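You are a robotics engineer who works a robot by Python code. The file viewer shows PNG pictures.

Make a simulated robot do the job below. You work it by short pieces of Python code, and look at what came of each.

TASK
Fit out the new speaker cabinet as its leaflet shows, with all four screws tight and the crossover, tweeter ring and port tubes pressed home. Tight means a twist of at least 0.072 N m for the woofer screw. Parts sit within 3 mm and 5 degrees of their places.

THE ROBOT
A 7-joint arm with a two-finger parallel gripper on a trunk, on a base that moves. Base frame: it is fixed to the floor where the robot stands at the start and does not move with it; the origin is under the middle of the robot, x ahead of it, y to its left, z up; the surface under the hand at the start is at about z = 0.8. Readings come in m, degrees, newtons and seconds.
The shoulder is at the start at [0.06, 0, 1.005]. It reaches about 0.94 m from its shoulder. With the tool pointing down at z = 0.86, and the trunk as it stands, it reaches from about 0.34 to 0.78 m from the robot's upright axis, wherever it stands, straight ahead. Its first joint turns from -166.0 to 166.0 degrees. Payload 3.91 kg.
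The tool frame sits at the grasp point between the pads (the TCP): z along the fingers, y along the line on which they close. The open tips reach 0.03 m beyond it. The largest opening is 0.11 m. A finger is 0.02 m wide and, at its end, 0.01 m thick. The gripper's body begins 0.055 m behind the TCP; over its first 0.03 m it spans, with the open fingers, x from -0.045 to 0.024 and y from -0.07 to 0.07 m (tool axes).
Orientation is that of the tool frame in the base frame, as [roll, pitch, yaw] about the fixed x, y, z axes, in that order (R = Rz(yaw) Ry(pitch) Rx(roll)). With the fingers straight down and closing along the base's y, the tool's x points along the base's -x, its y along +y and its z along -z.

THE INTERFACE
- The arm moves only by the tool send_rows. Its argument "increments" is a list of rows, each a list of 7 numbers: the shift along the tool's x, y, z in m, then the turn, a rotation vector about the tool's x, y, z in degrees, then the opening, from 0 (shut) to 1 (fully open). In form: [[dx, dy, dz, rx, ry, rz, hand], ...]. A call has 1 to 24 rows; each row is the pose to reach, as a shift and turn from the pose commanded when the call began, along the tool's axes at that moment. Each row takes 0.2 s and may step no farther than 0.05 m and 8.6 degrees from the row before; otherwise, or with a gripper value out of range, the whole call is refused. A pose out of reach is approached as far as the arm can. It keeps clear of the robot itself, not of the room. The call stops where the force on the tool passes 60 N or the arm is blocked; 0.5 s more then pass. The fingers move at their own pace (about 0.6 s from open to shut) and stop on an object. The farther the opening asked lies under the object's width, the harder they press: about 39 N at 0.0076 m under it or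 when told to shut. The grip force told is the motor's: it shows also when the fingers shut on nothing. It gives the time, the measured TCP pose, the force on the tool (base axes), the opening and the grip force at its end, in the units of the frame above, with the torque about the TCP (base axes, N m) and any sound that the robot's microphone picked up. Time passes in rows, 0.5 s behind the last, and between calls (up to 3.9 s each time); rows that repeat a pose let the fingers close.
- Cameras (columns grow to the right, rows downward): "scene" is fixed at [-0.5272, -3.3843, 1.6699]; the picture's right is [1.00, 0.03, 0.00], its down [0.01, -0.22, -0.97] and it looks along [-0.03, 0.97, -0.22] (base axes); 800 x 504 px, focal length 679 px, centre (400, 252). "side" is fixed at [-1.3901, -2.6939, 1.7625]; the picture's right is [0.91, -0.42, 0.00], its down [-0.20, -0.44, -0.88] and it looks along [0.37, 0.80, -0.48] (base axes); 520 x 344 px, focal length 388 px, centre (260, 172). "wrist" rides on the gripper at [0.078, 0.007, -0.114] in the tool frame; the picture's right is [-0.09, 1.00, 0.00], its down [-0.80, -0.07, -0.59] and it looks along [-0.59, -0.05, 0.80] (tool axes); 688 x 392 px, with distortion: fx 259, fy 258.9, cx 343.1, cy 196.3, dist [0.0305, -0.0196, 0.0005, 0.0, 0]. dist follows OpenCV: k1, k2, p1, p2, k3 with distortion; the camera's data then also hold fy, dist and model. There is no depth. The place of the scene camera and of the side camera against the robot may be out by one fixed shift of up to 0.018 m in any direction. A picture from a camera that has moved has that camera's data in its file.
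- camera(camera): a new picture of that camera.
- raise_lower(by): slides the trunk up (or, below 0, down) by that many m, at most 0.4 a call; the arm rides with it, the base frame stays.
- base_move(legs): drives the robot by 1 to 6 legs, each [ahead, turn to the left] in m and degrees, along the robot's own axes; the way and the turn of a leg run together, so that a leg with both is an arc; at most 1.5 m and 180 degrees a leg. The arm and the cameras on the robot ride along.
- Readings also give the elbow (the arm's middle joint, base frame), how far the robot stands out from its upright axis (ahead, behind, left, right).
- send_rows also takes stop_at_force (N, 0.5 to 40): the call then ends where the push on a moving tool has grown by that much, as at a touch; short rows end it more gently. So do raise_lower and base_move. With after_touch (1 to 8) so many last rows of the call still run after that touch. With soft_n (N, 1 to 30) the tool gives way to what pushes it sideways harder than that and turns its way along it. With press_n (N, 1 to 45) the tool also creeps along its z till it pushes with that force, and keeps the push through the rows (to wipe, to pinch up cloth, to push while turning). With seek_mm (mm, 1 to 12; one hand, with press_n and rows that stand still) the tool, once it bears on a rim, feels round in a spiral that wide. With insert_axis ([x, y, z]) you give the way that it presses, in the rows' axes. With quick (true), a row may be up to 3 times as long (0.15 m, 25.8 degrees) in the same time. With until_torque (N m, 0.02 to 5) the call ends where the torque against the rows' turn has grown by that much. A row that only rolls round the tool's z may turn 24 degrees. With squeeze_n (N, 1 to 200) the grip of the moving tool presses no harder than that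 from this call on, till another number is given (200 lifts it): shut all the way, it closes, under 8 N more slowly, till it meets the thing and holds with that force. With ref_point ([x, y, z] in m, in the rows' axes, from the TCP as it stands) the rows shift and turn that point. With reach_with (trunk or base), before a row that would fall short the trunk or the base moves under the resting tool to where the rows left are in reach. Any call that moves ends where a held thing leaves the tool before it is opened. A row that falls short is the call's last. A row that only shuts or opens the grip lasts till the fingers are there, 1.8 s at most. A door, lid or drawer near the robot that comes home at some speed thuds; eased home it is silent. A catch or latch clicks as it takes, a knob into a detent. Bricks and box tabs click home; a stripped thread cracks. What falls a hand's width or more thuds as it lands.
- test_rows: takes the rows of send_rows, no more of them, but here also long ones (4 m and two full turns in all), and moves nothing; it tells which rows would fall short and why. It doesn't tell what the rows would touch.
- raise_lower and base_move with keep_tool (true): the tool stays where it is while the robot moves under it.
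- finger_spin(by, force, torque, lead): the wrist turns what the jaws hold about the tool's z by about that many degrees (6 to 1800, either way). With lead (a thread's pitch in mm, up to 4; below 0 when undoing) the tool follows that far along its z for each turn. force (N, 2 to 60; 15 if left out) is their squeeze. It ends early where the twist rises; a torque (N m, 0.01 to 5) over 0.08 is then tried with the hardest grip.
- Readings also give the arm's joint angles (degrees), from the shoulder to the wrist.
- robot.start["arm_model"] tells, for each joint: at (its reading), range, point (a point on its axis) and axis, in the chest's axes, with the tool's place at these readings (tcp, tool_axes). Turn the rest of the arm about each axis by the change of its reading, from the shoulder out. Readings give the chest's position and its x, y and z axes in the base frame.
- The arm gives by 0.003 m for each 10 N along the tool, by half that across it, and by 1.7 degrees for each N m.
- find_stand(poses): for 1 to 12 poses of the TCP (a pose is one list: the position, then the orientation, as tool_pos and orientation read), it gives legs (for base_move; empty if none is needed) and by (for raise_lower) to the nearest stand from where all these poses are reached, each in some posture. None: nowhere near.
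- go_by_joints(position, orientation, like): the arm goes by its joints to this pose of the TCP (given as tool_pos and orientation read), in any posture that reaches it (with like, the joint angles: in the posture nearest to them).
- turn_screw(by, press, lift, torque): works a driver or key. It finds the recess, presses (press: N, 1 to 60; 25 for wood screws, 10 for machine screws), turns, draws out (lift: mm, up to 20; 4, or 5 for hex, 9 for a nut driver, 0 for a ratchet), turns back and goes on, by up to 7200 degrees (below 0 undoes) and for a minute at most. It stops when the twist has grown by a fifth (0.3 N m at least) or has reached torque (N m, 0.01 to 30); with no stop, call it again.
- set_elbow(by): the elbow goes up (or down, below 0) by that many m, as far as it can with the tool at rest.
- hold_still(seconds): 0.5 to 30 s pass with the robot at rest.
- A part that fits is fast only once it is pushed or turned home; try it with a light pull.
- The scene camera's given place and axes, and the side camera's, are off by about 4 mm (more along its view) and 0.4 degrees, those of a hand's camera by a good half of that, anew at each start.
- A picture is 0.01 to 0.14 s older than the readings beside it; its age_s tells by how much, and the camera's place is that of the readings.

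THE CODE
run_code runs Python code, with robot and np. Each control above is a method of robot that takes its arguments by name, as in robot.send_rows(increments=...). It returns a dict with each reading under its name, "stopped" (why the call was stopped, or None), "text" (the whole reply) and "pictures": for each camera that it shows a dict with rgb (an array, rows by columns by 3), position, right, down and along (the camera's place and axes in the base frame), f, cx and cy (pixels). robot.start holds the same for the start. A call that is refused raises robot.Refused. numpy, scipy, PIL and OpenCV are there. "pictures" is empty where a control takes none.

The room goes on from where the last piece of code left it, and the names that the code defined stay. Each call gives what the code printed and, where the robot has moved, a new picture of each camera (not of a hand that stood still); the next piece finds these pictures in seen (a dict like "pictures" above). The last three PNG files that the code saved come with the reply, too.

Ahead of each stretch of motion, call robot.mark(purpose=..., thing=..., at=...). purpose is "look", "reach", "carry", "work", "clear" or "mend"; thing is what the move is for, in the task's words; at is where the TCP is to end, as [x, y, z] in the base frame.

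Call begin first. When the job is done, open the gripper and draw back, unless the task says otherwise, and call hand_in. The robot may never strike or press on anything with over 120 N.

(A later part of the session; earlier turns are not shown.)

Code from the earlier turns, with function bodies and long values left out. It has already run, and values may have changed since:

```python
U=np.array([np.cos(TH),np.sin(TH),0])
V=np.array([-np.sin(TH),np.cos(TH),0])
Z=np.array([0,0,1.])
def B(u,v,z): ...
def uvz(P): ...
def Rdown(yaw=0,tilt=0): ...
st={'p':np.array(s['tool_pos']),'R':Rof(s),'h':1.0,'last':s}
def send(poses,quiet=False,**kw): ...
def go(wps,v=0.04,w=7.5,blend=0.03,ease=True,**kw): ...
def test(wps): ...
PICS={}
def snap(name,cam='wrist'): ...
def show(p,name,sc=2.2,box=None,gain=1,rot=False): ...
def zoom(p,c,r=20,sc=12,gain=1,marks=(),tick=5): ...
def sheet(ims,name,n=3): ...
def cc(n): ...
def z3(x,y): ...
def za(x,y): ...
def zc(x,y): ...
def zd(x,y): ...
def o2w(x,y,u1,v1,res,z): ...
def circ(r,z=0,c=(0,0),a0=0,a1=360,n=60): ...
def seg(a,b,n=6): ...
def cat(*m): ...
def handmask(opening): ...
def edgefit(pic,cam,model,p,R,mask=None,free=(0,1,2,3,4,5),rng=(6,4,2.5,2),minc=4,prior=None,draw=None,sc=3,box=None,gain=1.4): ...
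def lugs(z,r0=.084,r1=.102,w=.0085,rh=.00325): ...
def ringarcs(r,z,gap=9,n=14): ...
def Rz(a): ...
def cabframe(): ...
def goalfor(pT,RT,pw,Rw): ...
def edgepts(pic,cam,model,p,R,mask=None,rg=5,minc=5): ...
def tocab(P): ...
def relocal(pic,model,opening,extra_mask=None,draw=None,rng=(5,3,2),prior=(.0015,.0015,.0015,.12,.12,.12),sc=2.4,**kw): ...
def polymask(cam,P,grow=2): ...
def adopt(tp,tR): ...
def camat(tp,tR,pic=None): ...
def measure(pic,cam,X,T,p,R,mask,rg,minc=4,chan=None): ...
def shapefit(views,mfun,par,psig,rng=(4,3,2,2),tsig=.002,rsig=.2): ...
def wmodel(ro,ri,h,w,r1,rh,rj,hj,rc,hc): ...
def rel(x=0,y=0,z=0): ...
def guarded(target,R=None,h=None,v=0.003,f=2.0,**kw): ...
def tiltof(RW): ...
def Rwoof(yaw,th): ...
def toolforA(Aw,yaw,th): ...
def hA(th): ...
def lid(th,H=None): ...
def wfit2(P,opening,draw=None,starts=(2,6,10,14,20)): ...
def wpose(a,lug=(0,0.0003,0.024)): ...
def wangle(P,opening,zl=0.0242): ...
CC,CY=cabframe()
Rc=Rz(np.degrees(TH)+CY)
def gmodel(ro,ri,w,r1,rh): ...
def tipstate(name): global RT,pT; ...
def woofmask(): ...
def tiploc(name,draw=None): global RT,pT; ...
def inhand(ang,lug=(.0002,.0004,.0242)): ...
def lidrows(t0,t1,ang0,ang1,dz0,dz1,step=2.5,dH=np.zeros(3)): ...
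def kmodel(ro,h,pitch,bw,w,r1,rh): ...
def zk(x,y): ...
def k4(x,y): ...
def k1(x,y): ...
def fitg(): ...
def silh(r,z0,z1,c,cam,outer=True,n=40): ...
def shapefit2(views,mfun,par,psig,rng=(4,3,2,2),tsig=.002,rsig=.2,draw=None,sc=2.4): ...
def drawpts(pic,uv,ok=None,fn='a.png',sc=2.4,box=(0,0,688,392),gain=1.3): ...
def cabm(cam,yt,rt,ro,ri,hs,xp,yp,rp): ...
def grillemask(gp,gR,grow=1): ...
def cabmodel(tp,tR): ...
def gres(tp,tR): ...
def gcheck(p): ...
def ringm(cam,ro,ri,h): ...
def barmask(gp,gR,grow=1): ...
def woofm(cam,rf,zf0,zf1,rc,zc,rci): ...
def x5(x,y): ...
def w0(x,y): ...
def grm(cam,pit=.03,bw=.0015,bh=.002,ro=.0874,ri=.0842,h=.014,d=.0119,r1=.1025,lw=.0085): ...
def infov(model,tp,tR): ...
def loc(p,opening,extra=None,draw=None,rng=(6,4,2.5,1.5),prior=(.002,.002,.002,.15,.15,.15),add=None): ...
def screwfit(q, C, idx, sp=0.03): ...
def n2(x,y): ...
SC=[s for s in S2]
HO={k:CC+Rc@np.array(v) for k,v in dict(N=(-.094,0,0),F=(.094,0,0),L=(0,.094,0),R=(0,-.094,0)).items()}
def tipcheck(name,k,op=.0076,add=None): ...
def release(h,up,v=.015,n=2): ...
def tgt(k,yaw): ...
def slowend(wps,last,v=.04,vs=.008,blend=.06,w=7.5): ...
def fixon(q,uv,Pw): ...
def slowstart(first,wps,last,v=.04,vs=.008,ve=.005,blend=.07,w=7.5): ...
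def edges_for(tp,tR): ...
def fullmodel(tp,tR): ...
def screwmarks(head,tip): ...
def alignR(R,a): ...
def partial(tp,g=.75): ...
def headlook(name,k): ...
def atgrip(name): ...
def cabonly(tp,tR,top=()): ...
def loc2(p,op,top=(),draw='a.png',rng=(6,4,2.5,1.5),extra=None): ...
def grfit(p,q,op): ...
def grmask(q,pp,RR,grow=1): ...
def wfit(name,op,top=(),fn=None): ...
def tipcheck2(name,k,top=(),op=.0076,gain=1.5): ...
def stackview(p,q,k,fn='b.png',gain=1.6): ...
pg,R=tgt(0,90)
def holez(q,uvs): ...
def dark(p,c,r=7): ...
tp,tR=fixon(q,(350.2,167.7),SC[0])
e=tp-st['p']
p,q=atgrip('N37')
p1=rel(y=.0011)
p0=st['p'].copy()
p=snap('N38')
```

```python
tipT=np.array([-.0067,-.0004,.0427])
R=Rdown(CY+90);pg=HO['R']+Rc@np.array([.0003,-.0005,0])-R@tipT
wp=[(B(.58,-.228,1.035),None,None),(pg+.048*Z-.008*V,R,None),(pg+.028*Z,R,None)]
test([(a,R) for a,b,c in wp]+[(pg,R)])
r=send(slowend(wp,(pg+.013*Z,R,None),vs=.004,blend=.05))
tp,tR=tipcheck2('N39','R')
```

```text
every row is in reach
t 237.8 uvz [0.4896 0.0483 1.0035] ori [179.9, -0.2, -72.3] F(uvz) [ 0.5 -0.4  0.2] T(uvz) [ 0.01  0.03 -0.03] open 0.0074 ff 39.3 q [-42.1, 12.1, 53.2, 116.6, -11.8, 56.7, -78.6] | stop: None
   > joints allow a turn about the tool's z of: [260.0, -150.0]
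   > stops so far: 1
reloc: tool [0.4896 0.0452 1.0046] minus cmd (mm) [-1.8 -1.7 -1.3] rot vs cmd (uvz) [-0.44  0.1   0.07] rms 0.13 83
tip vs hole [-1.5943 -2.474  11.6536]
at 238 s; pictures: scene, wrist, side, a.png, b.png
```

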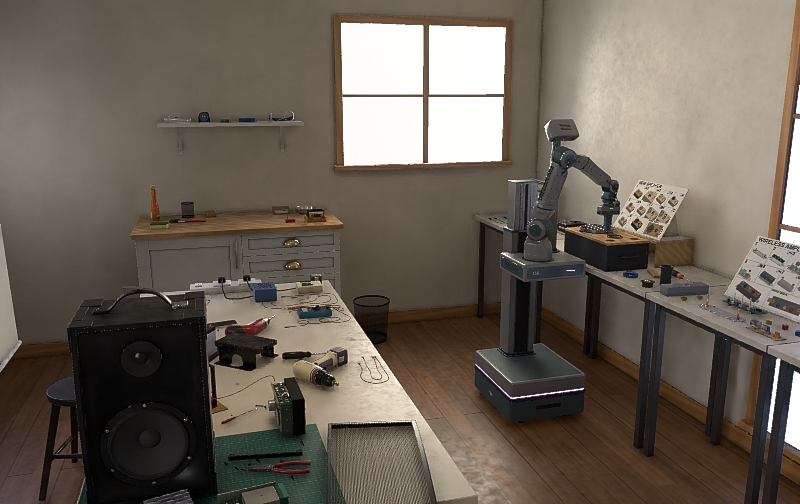

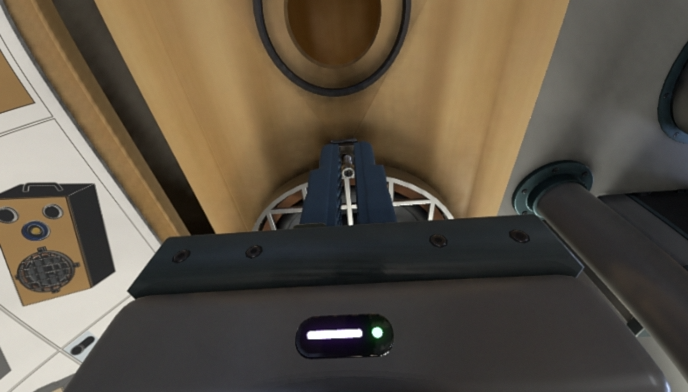

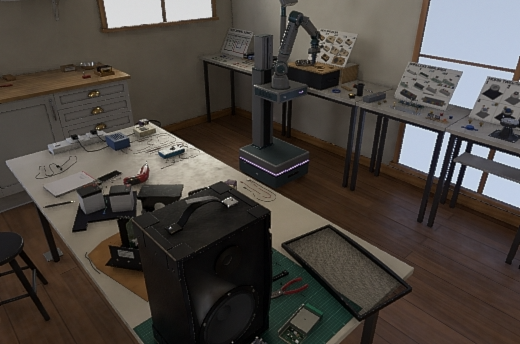

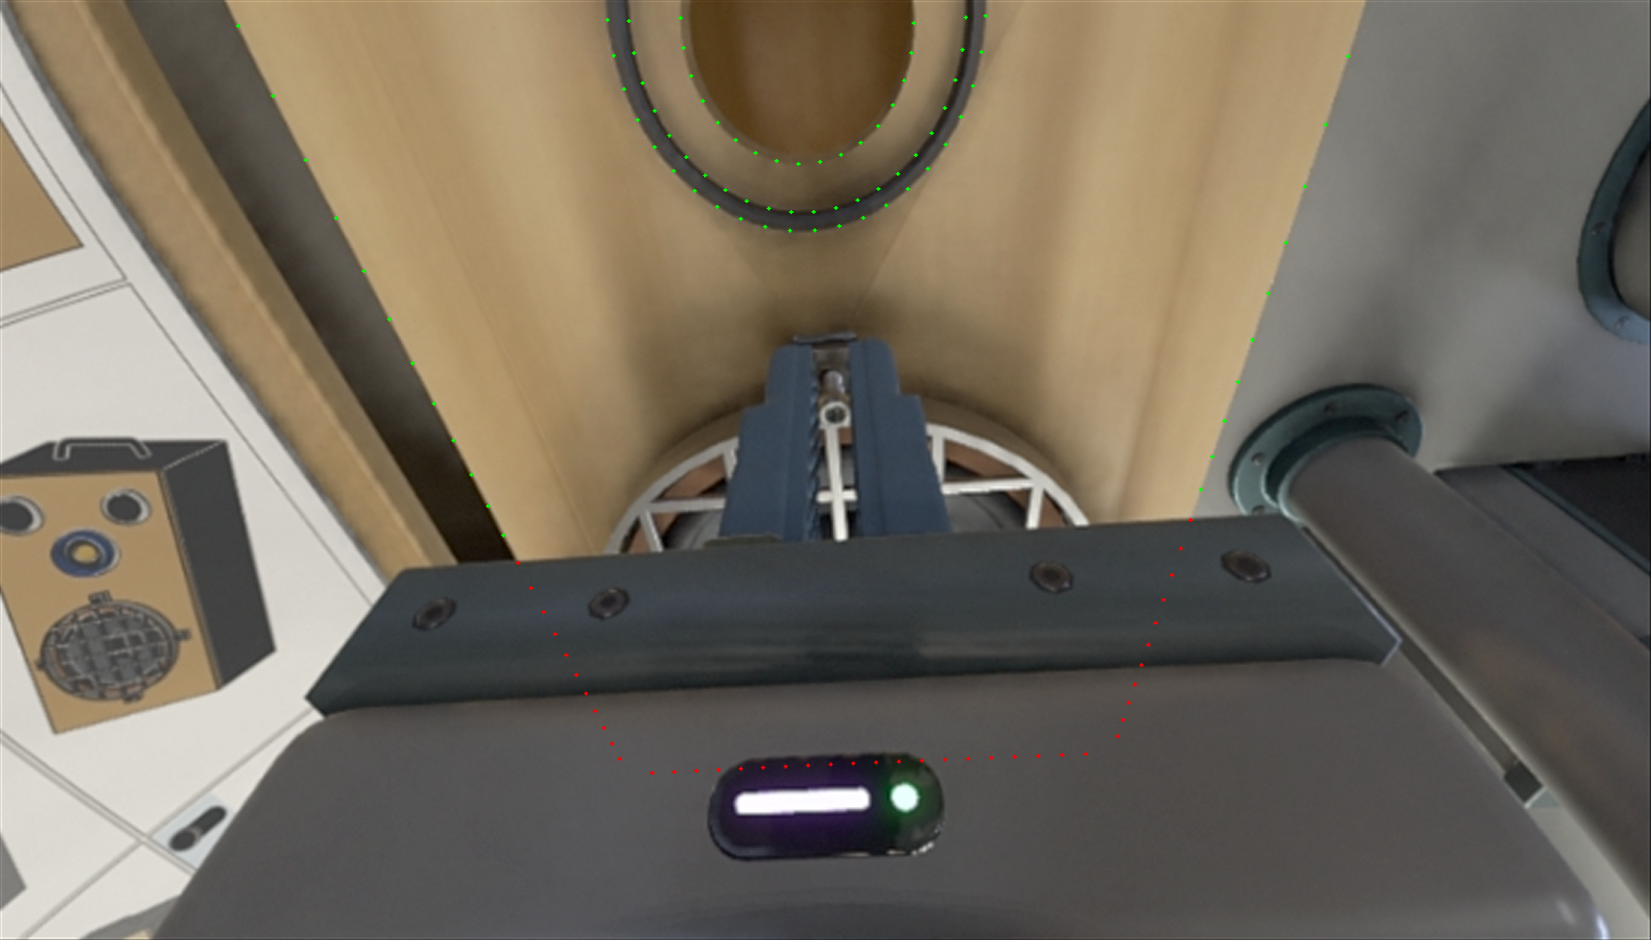

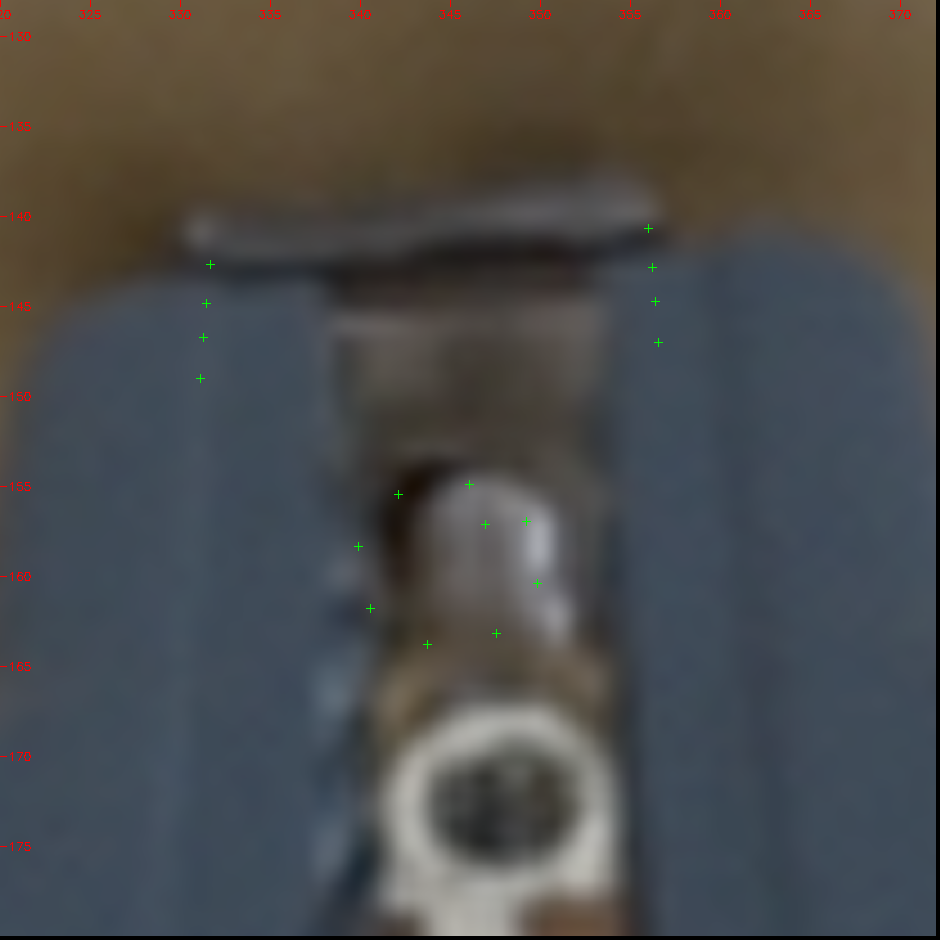

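```python
p0=st['p'].copy()
r=send([(p0+.0006*U+.0007*V-.0004*Z,R,0),(p0+.0011*U+.0013*V-.001*Z,R,0)])
tp,tR=tipcheck2('N40','R')
```

```text
t 238.5 uvz [0.4908 0.0483 1.0021] ori [179.9, -0.2, -72.3] F(uvz) [-0.   0.3 -0.3] T(uvz) [ 0.02 -0.01 -0.07] open 0.0074 ff 39.1 q [-42.4, 12.3, 53.1, 116.6, -12.1, 56.6, -78.1] | stop: None
   > joints allow a turn about the tool's z of: [260.0, -150.0]
   > stops so far: 1
reloc: tool [0.4903 0.0466 1.0034] minus cmd (mm) [-2.2 -1.5 -1.5] rot vs cmd (uvz) [-0.44  0.1   0.09] rms 0.14 83
tip vs hole [-0.904  -1.0329 10.4684]
at 239 s; pictures: scene, wrist, side, a.png, b.png
```

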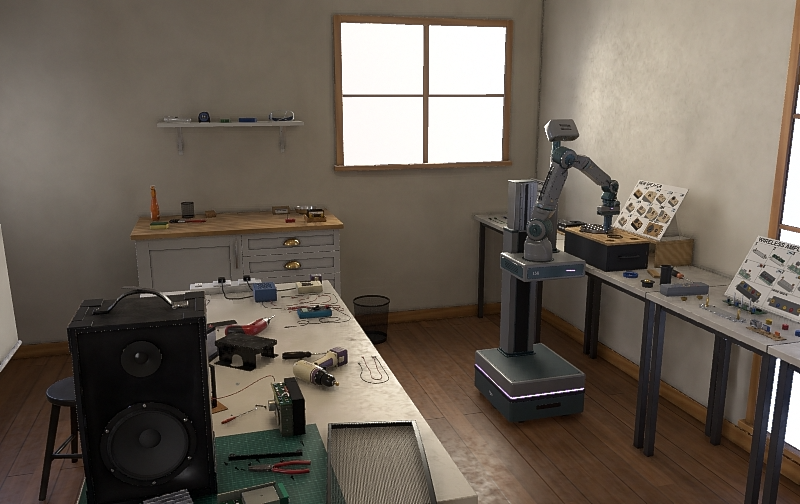

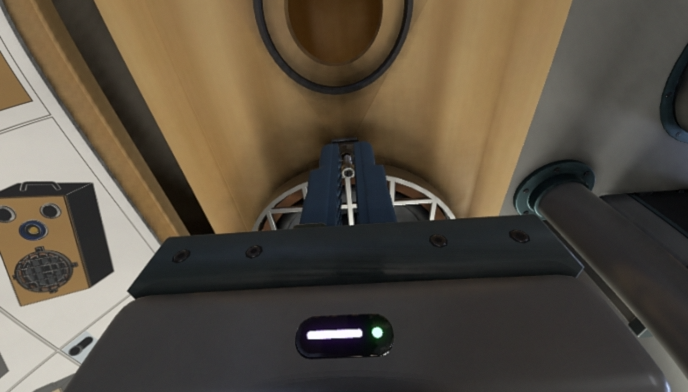

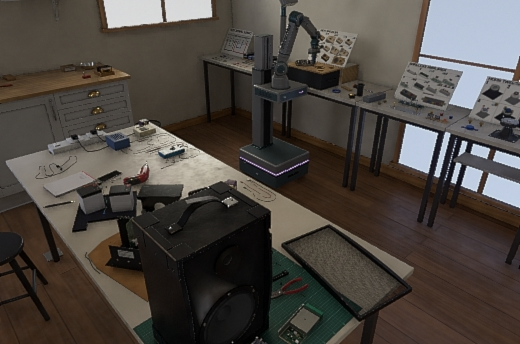

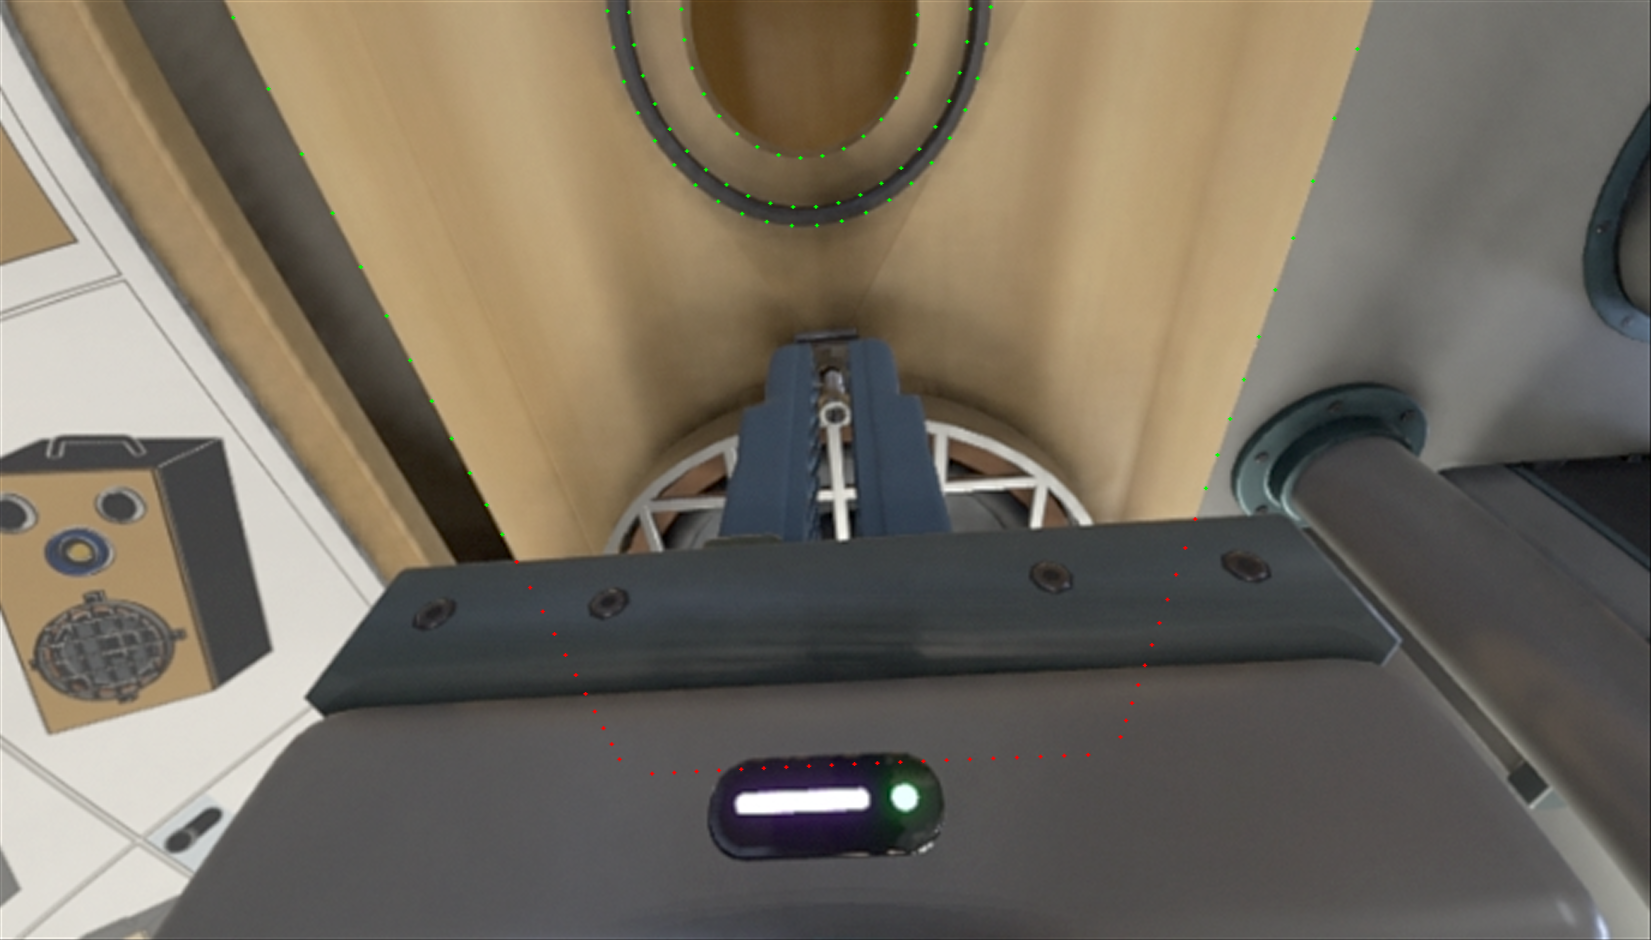

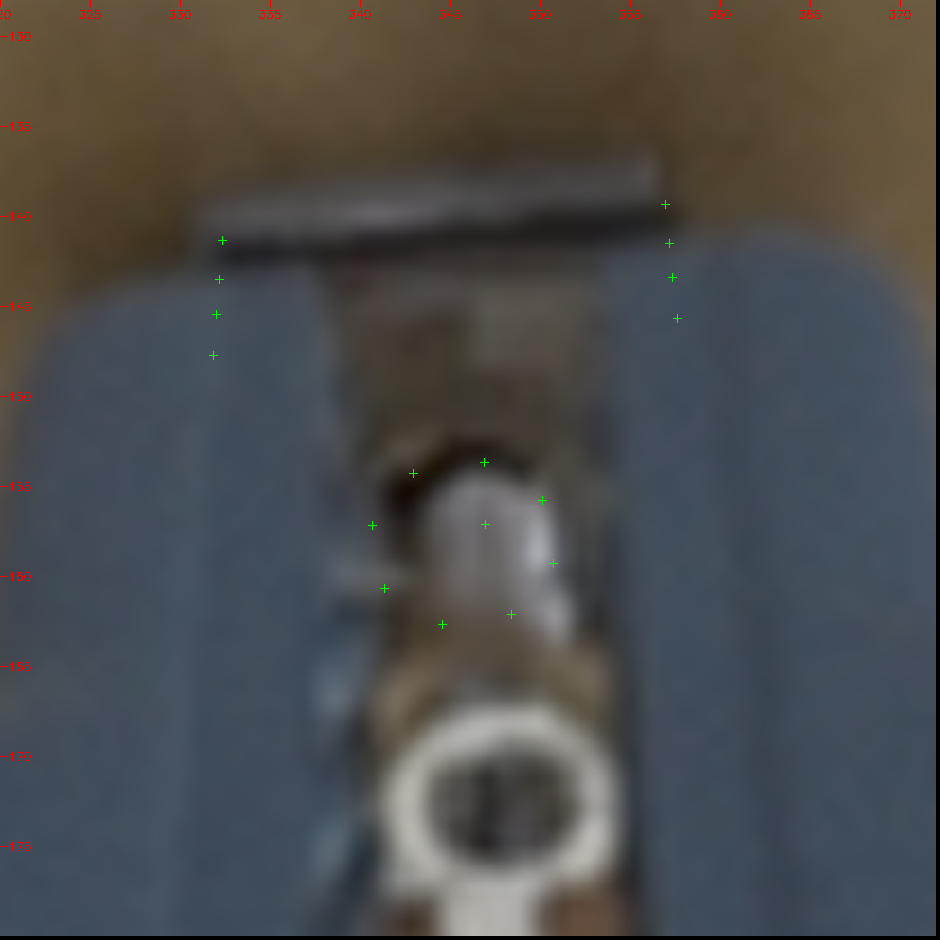

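```python
adopt(tp,st['R']);p0=st['p'].copy();d=.0008*U+.0002*V
robot.mark(purpose='work',thing='woofer screw',at=pg.tolist())
r=send([(p0+d-.0005*Z,R,0)]+[(p0+d-k*.00155*Z,R,0) for k in range(1,9)],stop_at_force=2.5)
tp,tR=tipcheck2('N41','R')
```

```text
t 240.8 uvz [0.4915 0.0498 0.9909] ori [179.9, -0.2, -72.3] F(uvz) [ 0.  -0.2 -0.1] T(uvz) [ 0.01 -0.    0.01] open 0.0074 ff 39.3 q [-43.3, 13.7, 52.6, 117.5, -13.6, 55.0, -76.7] | stop: None
   > joints allow a turn about the tool's z of: [260.0, -150.0]
   > stops so far: 1
reloc: tool [0.4913 0.0469 0.9918] minus cmd (mm) [0.2 0.1 0.8] rot vs cmd (uvz) [-0.43  0.09  0.04] rms 0.12 81
tip vs hole [ 0.0717 -0.7765 -1.1509]
at 241 s; pictures: scene, wrist, side, a.png, b.png
```

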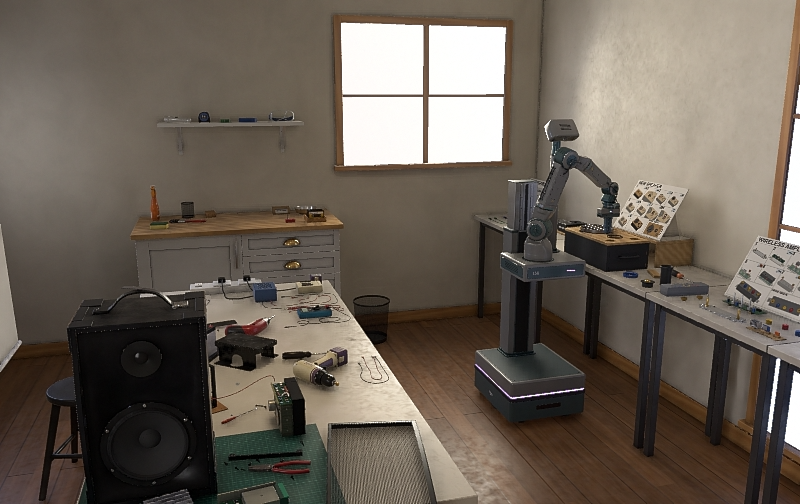

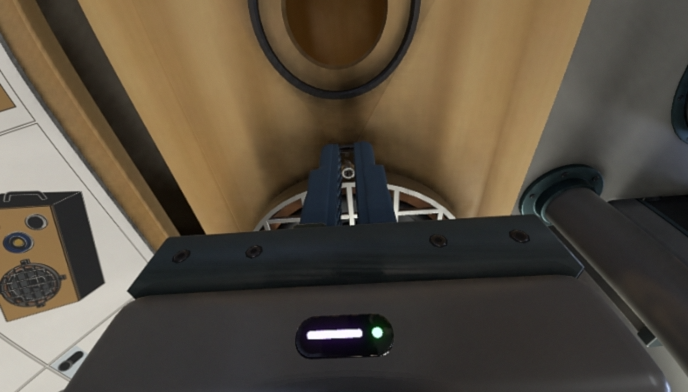

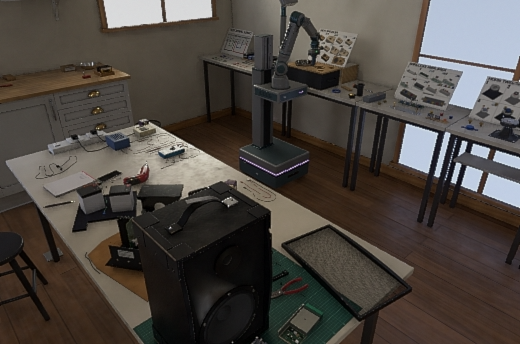

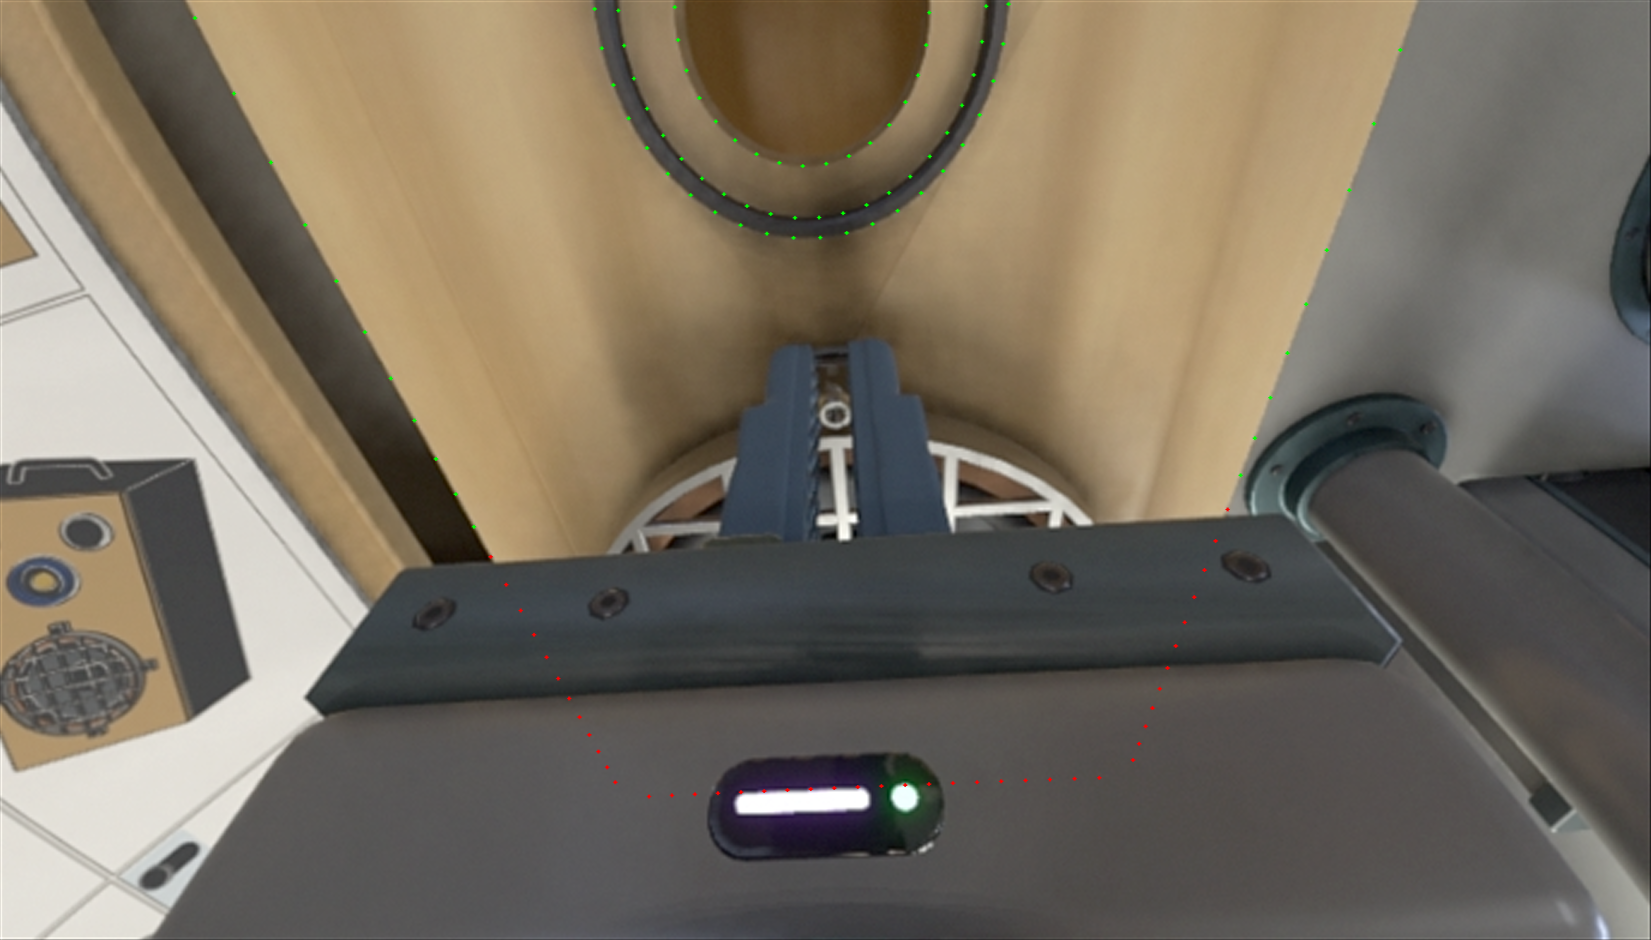

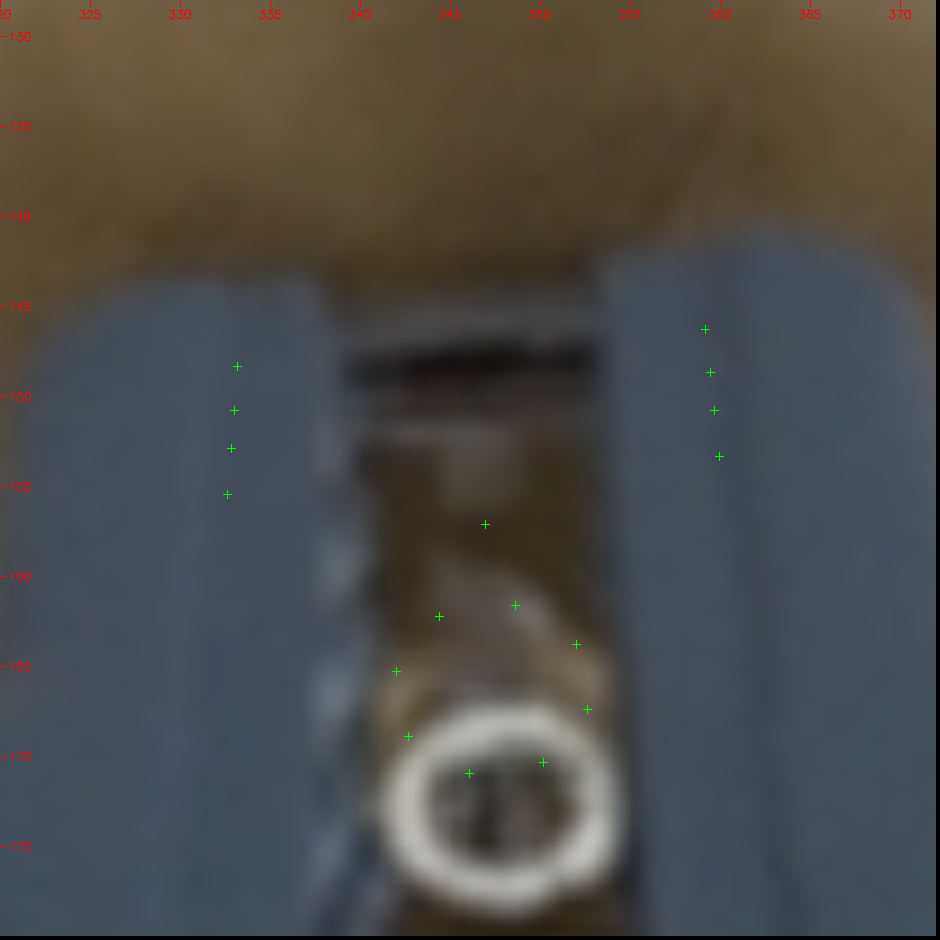

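```python
adopt(tp,tR)
robot.mark(purpose='clear',thing='woofer screw',at=(st['p']+.04*Z).tolist())
r=release(.2,.04)
p=snap('N42');tp,tR=loc2(p,r['opening'],draw=None);q=camat(tp,tR);stackview(p,q,'R');grfit(p,q,r['opening']);adopt(tp,tR)
show(PICS['N26'],'a.png',6,(60,20,330,220),1.4)
show(PICS['N24'],'c.png',5,(0,30,320,240),1.4)
```

```text
t 242.6 uvz [0.4926 0.048  1.0322] ori [-180.0, -0.4, -71.6] F(uvz) [-0.1  0.3  0.8] T(uvz) [ 0.03 -0.02 -0.02] open 0.0228 ff 0.2 q [-40.5, 9.7, 54.2, 113.7, -9.3, 60.9, -81.4] | stop: None
   > joints allow a turn about the tool's z of: [260.0, -150.0]
   > stops so far: 1
reloc: tool [0.4912 0.0458 1.0328] minus cmd (mm) [-0.  -1.1  0.9] rot vs cmd (uvz) [ 0.05 -0.14  0.64] rms 0.14 86
grille [-0.12 -1.42 21.6 ] [ 0.    0.   -0.01] 0.15951901105756866 50
at 243 s; pictures: scene, wrist, side, b.png, a.png, c.png
```

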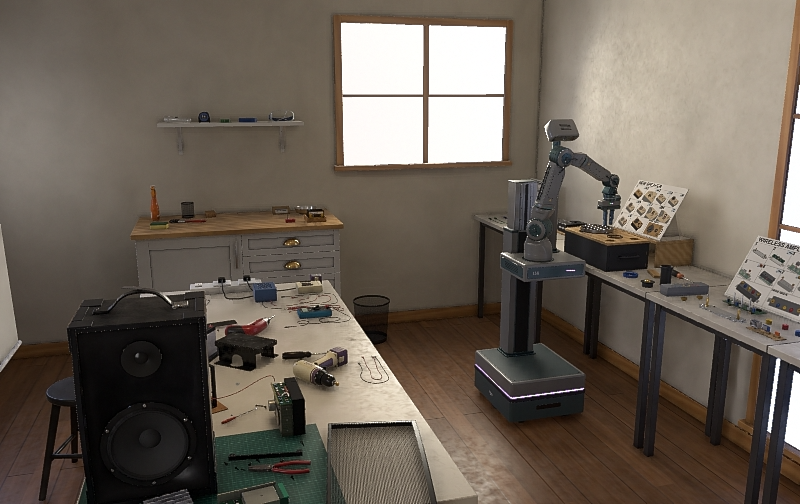

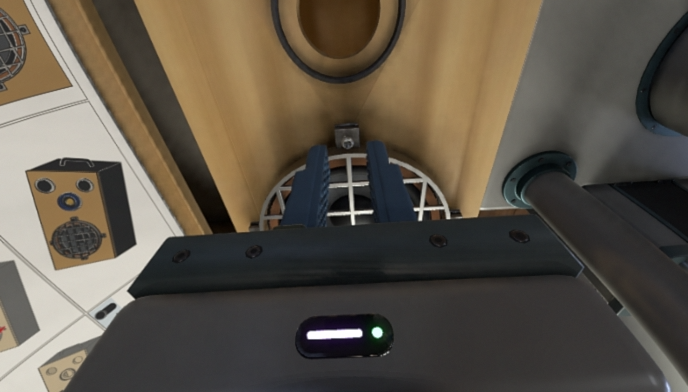

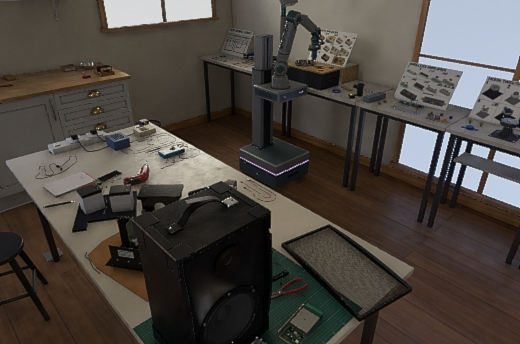

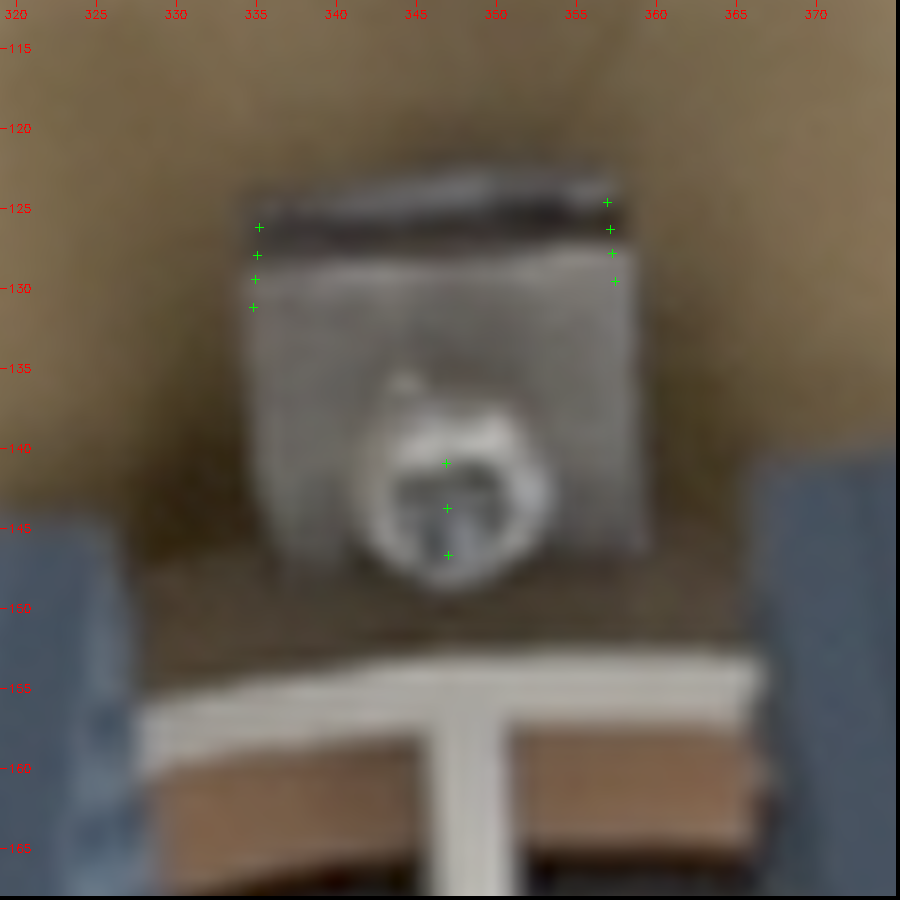

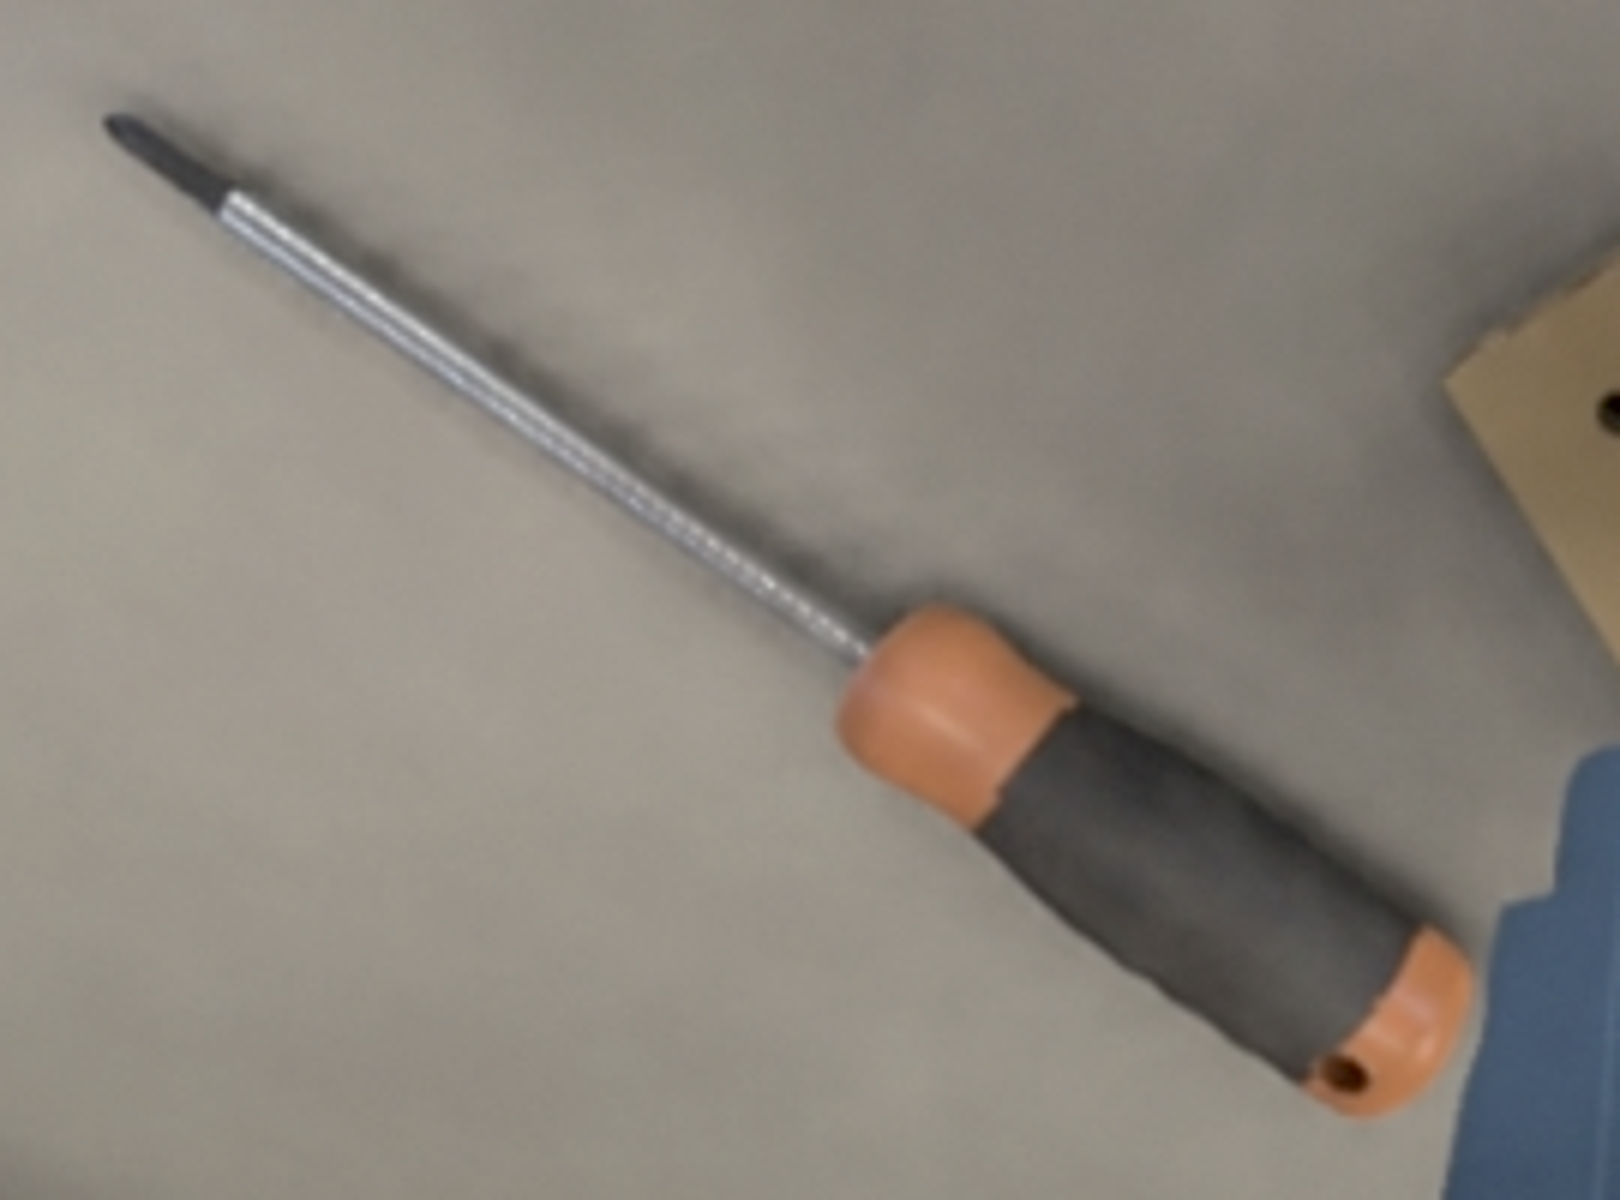

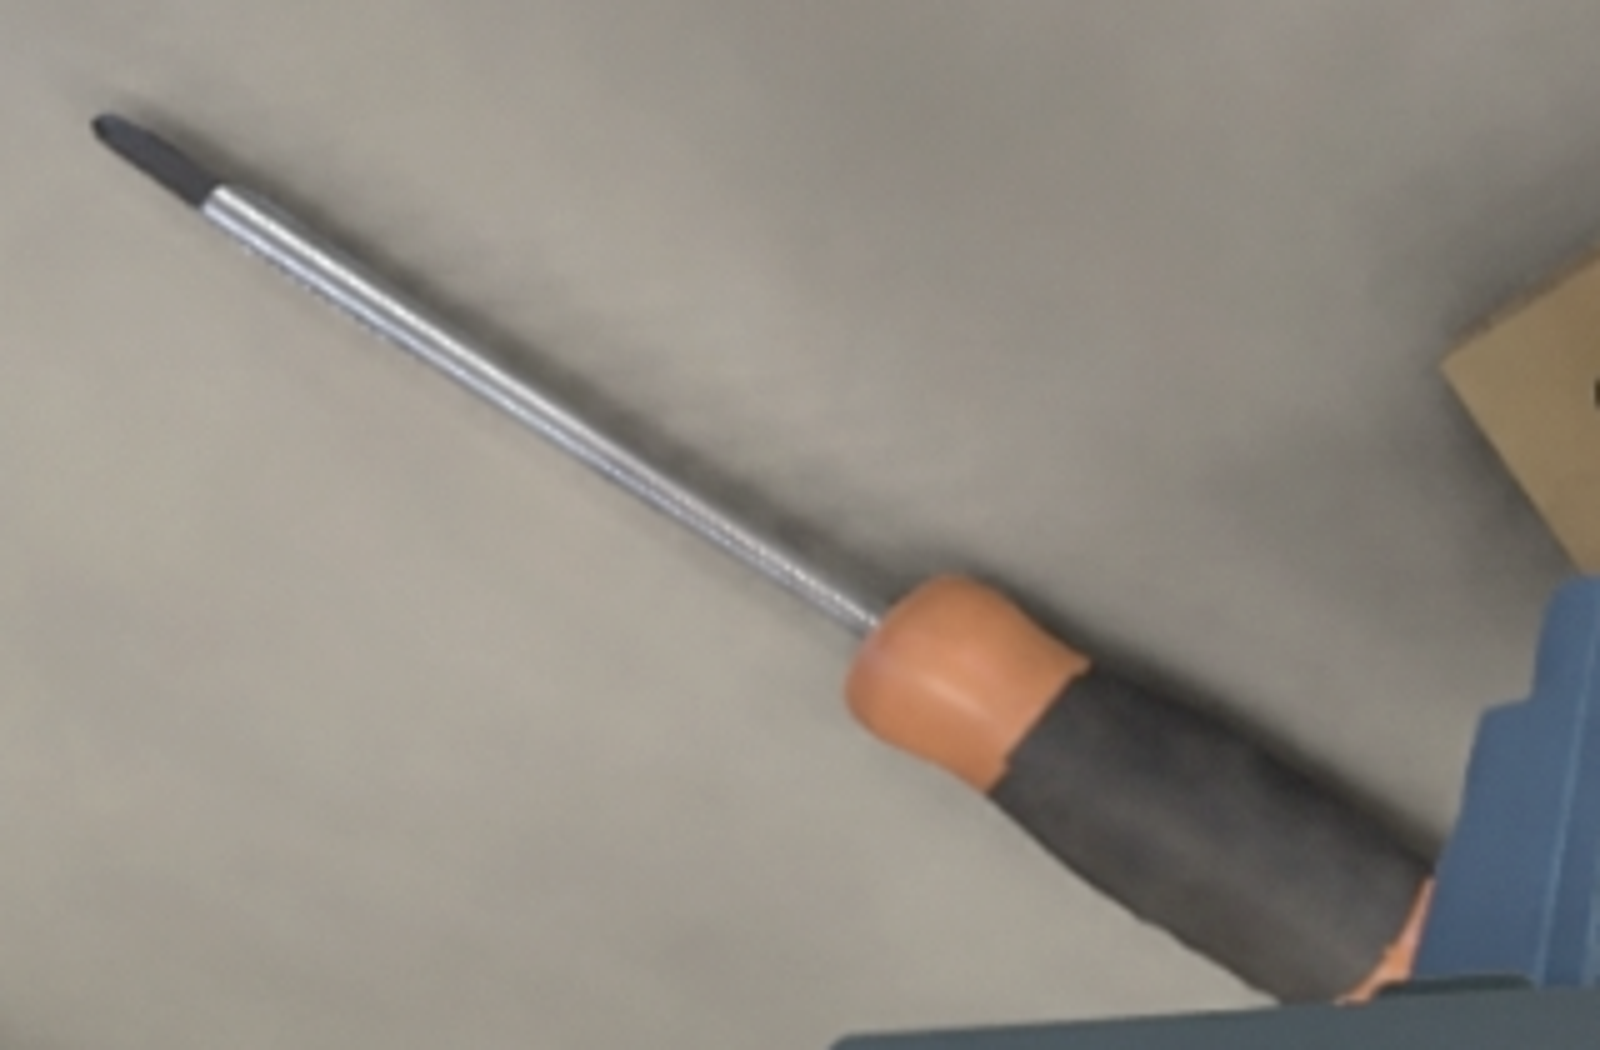

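```python
import inspect, time
show(PICS['N26'],'a.png',sc=2.2)
show(PICS['N24'],'b.png',sc=2.2)
show(PICS['N36'],'c.png',sc=2.2)
for n in ['N2','N4','N10','N11','N24','N25','N26','N35','N36','N37','N38','X1','X3','N1','X5','W0']:
    q=cc(n); print(n, uvz(q['position']).round(3), [k for k in q.keys()] if n=='N2' else '')
```

```text
N2 [ 0.496 -0.254  0.989] ['f', 'fy', 'cx', 'cy', 'dist', 'position', 'right', 'down', 'along', 'rgb', 'tp', 'tR']
N4 [ 0.495 -0.248  0.986] 
N10 [ 0.56  -0.228  0.986] 
N11 [ 0.56  -0.23   0.957] 
N24 [ 0.504 -0.336  0.986] 
N25 [ 0.502 -0.335  0.96 ] 
N26 [ 0.505 -0.334  1.028] 
N35 [ 0.58  -0.308  0.984] 
N36 [ 0.582 -0.304  0.959] 
N37 [ 0.581 -0.307  0.961] 
N38 [ 0.58  -0.306  1.027] 
X1 [ 0.73  -0.317  1.031] 
X3 [ 0.771 -0.336  1.012] 
N1 [ 0.402 -0.185  1.168] 
X5 [ 0.687 -0.266  1.137] 
W0 [ 0.339 -0.014  1.352]
at 243 s; pictures: a.png, b.png, c.png
```

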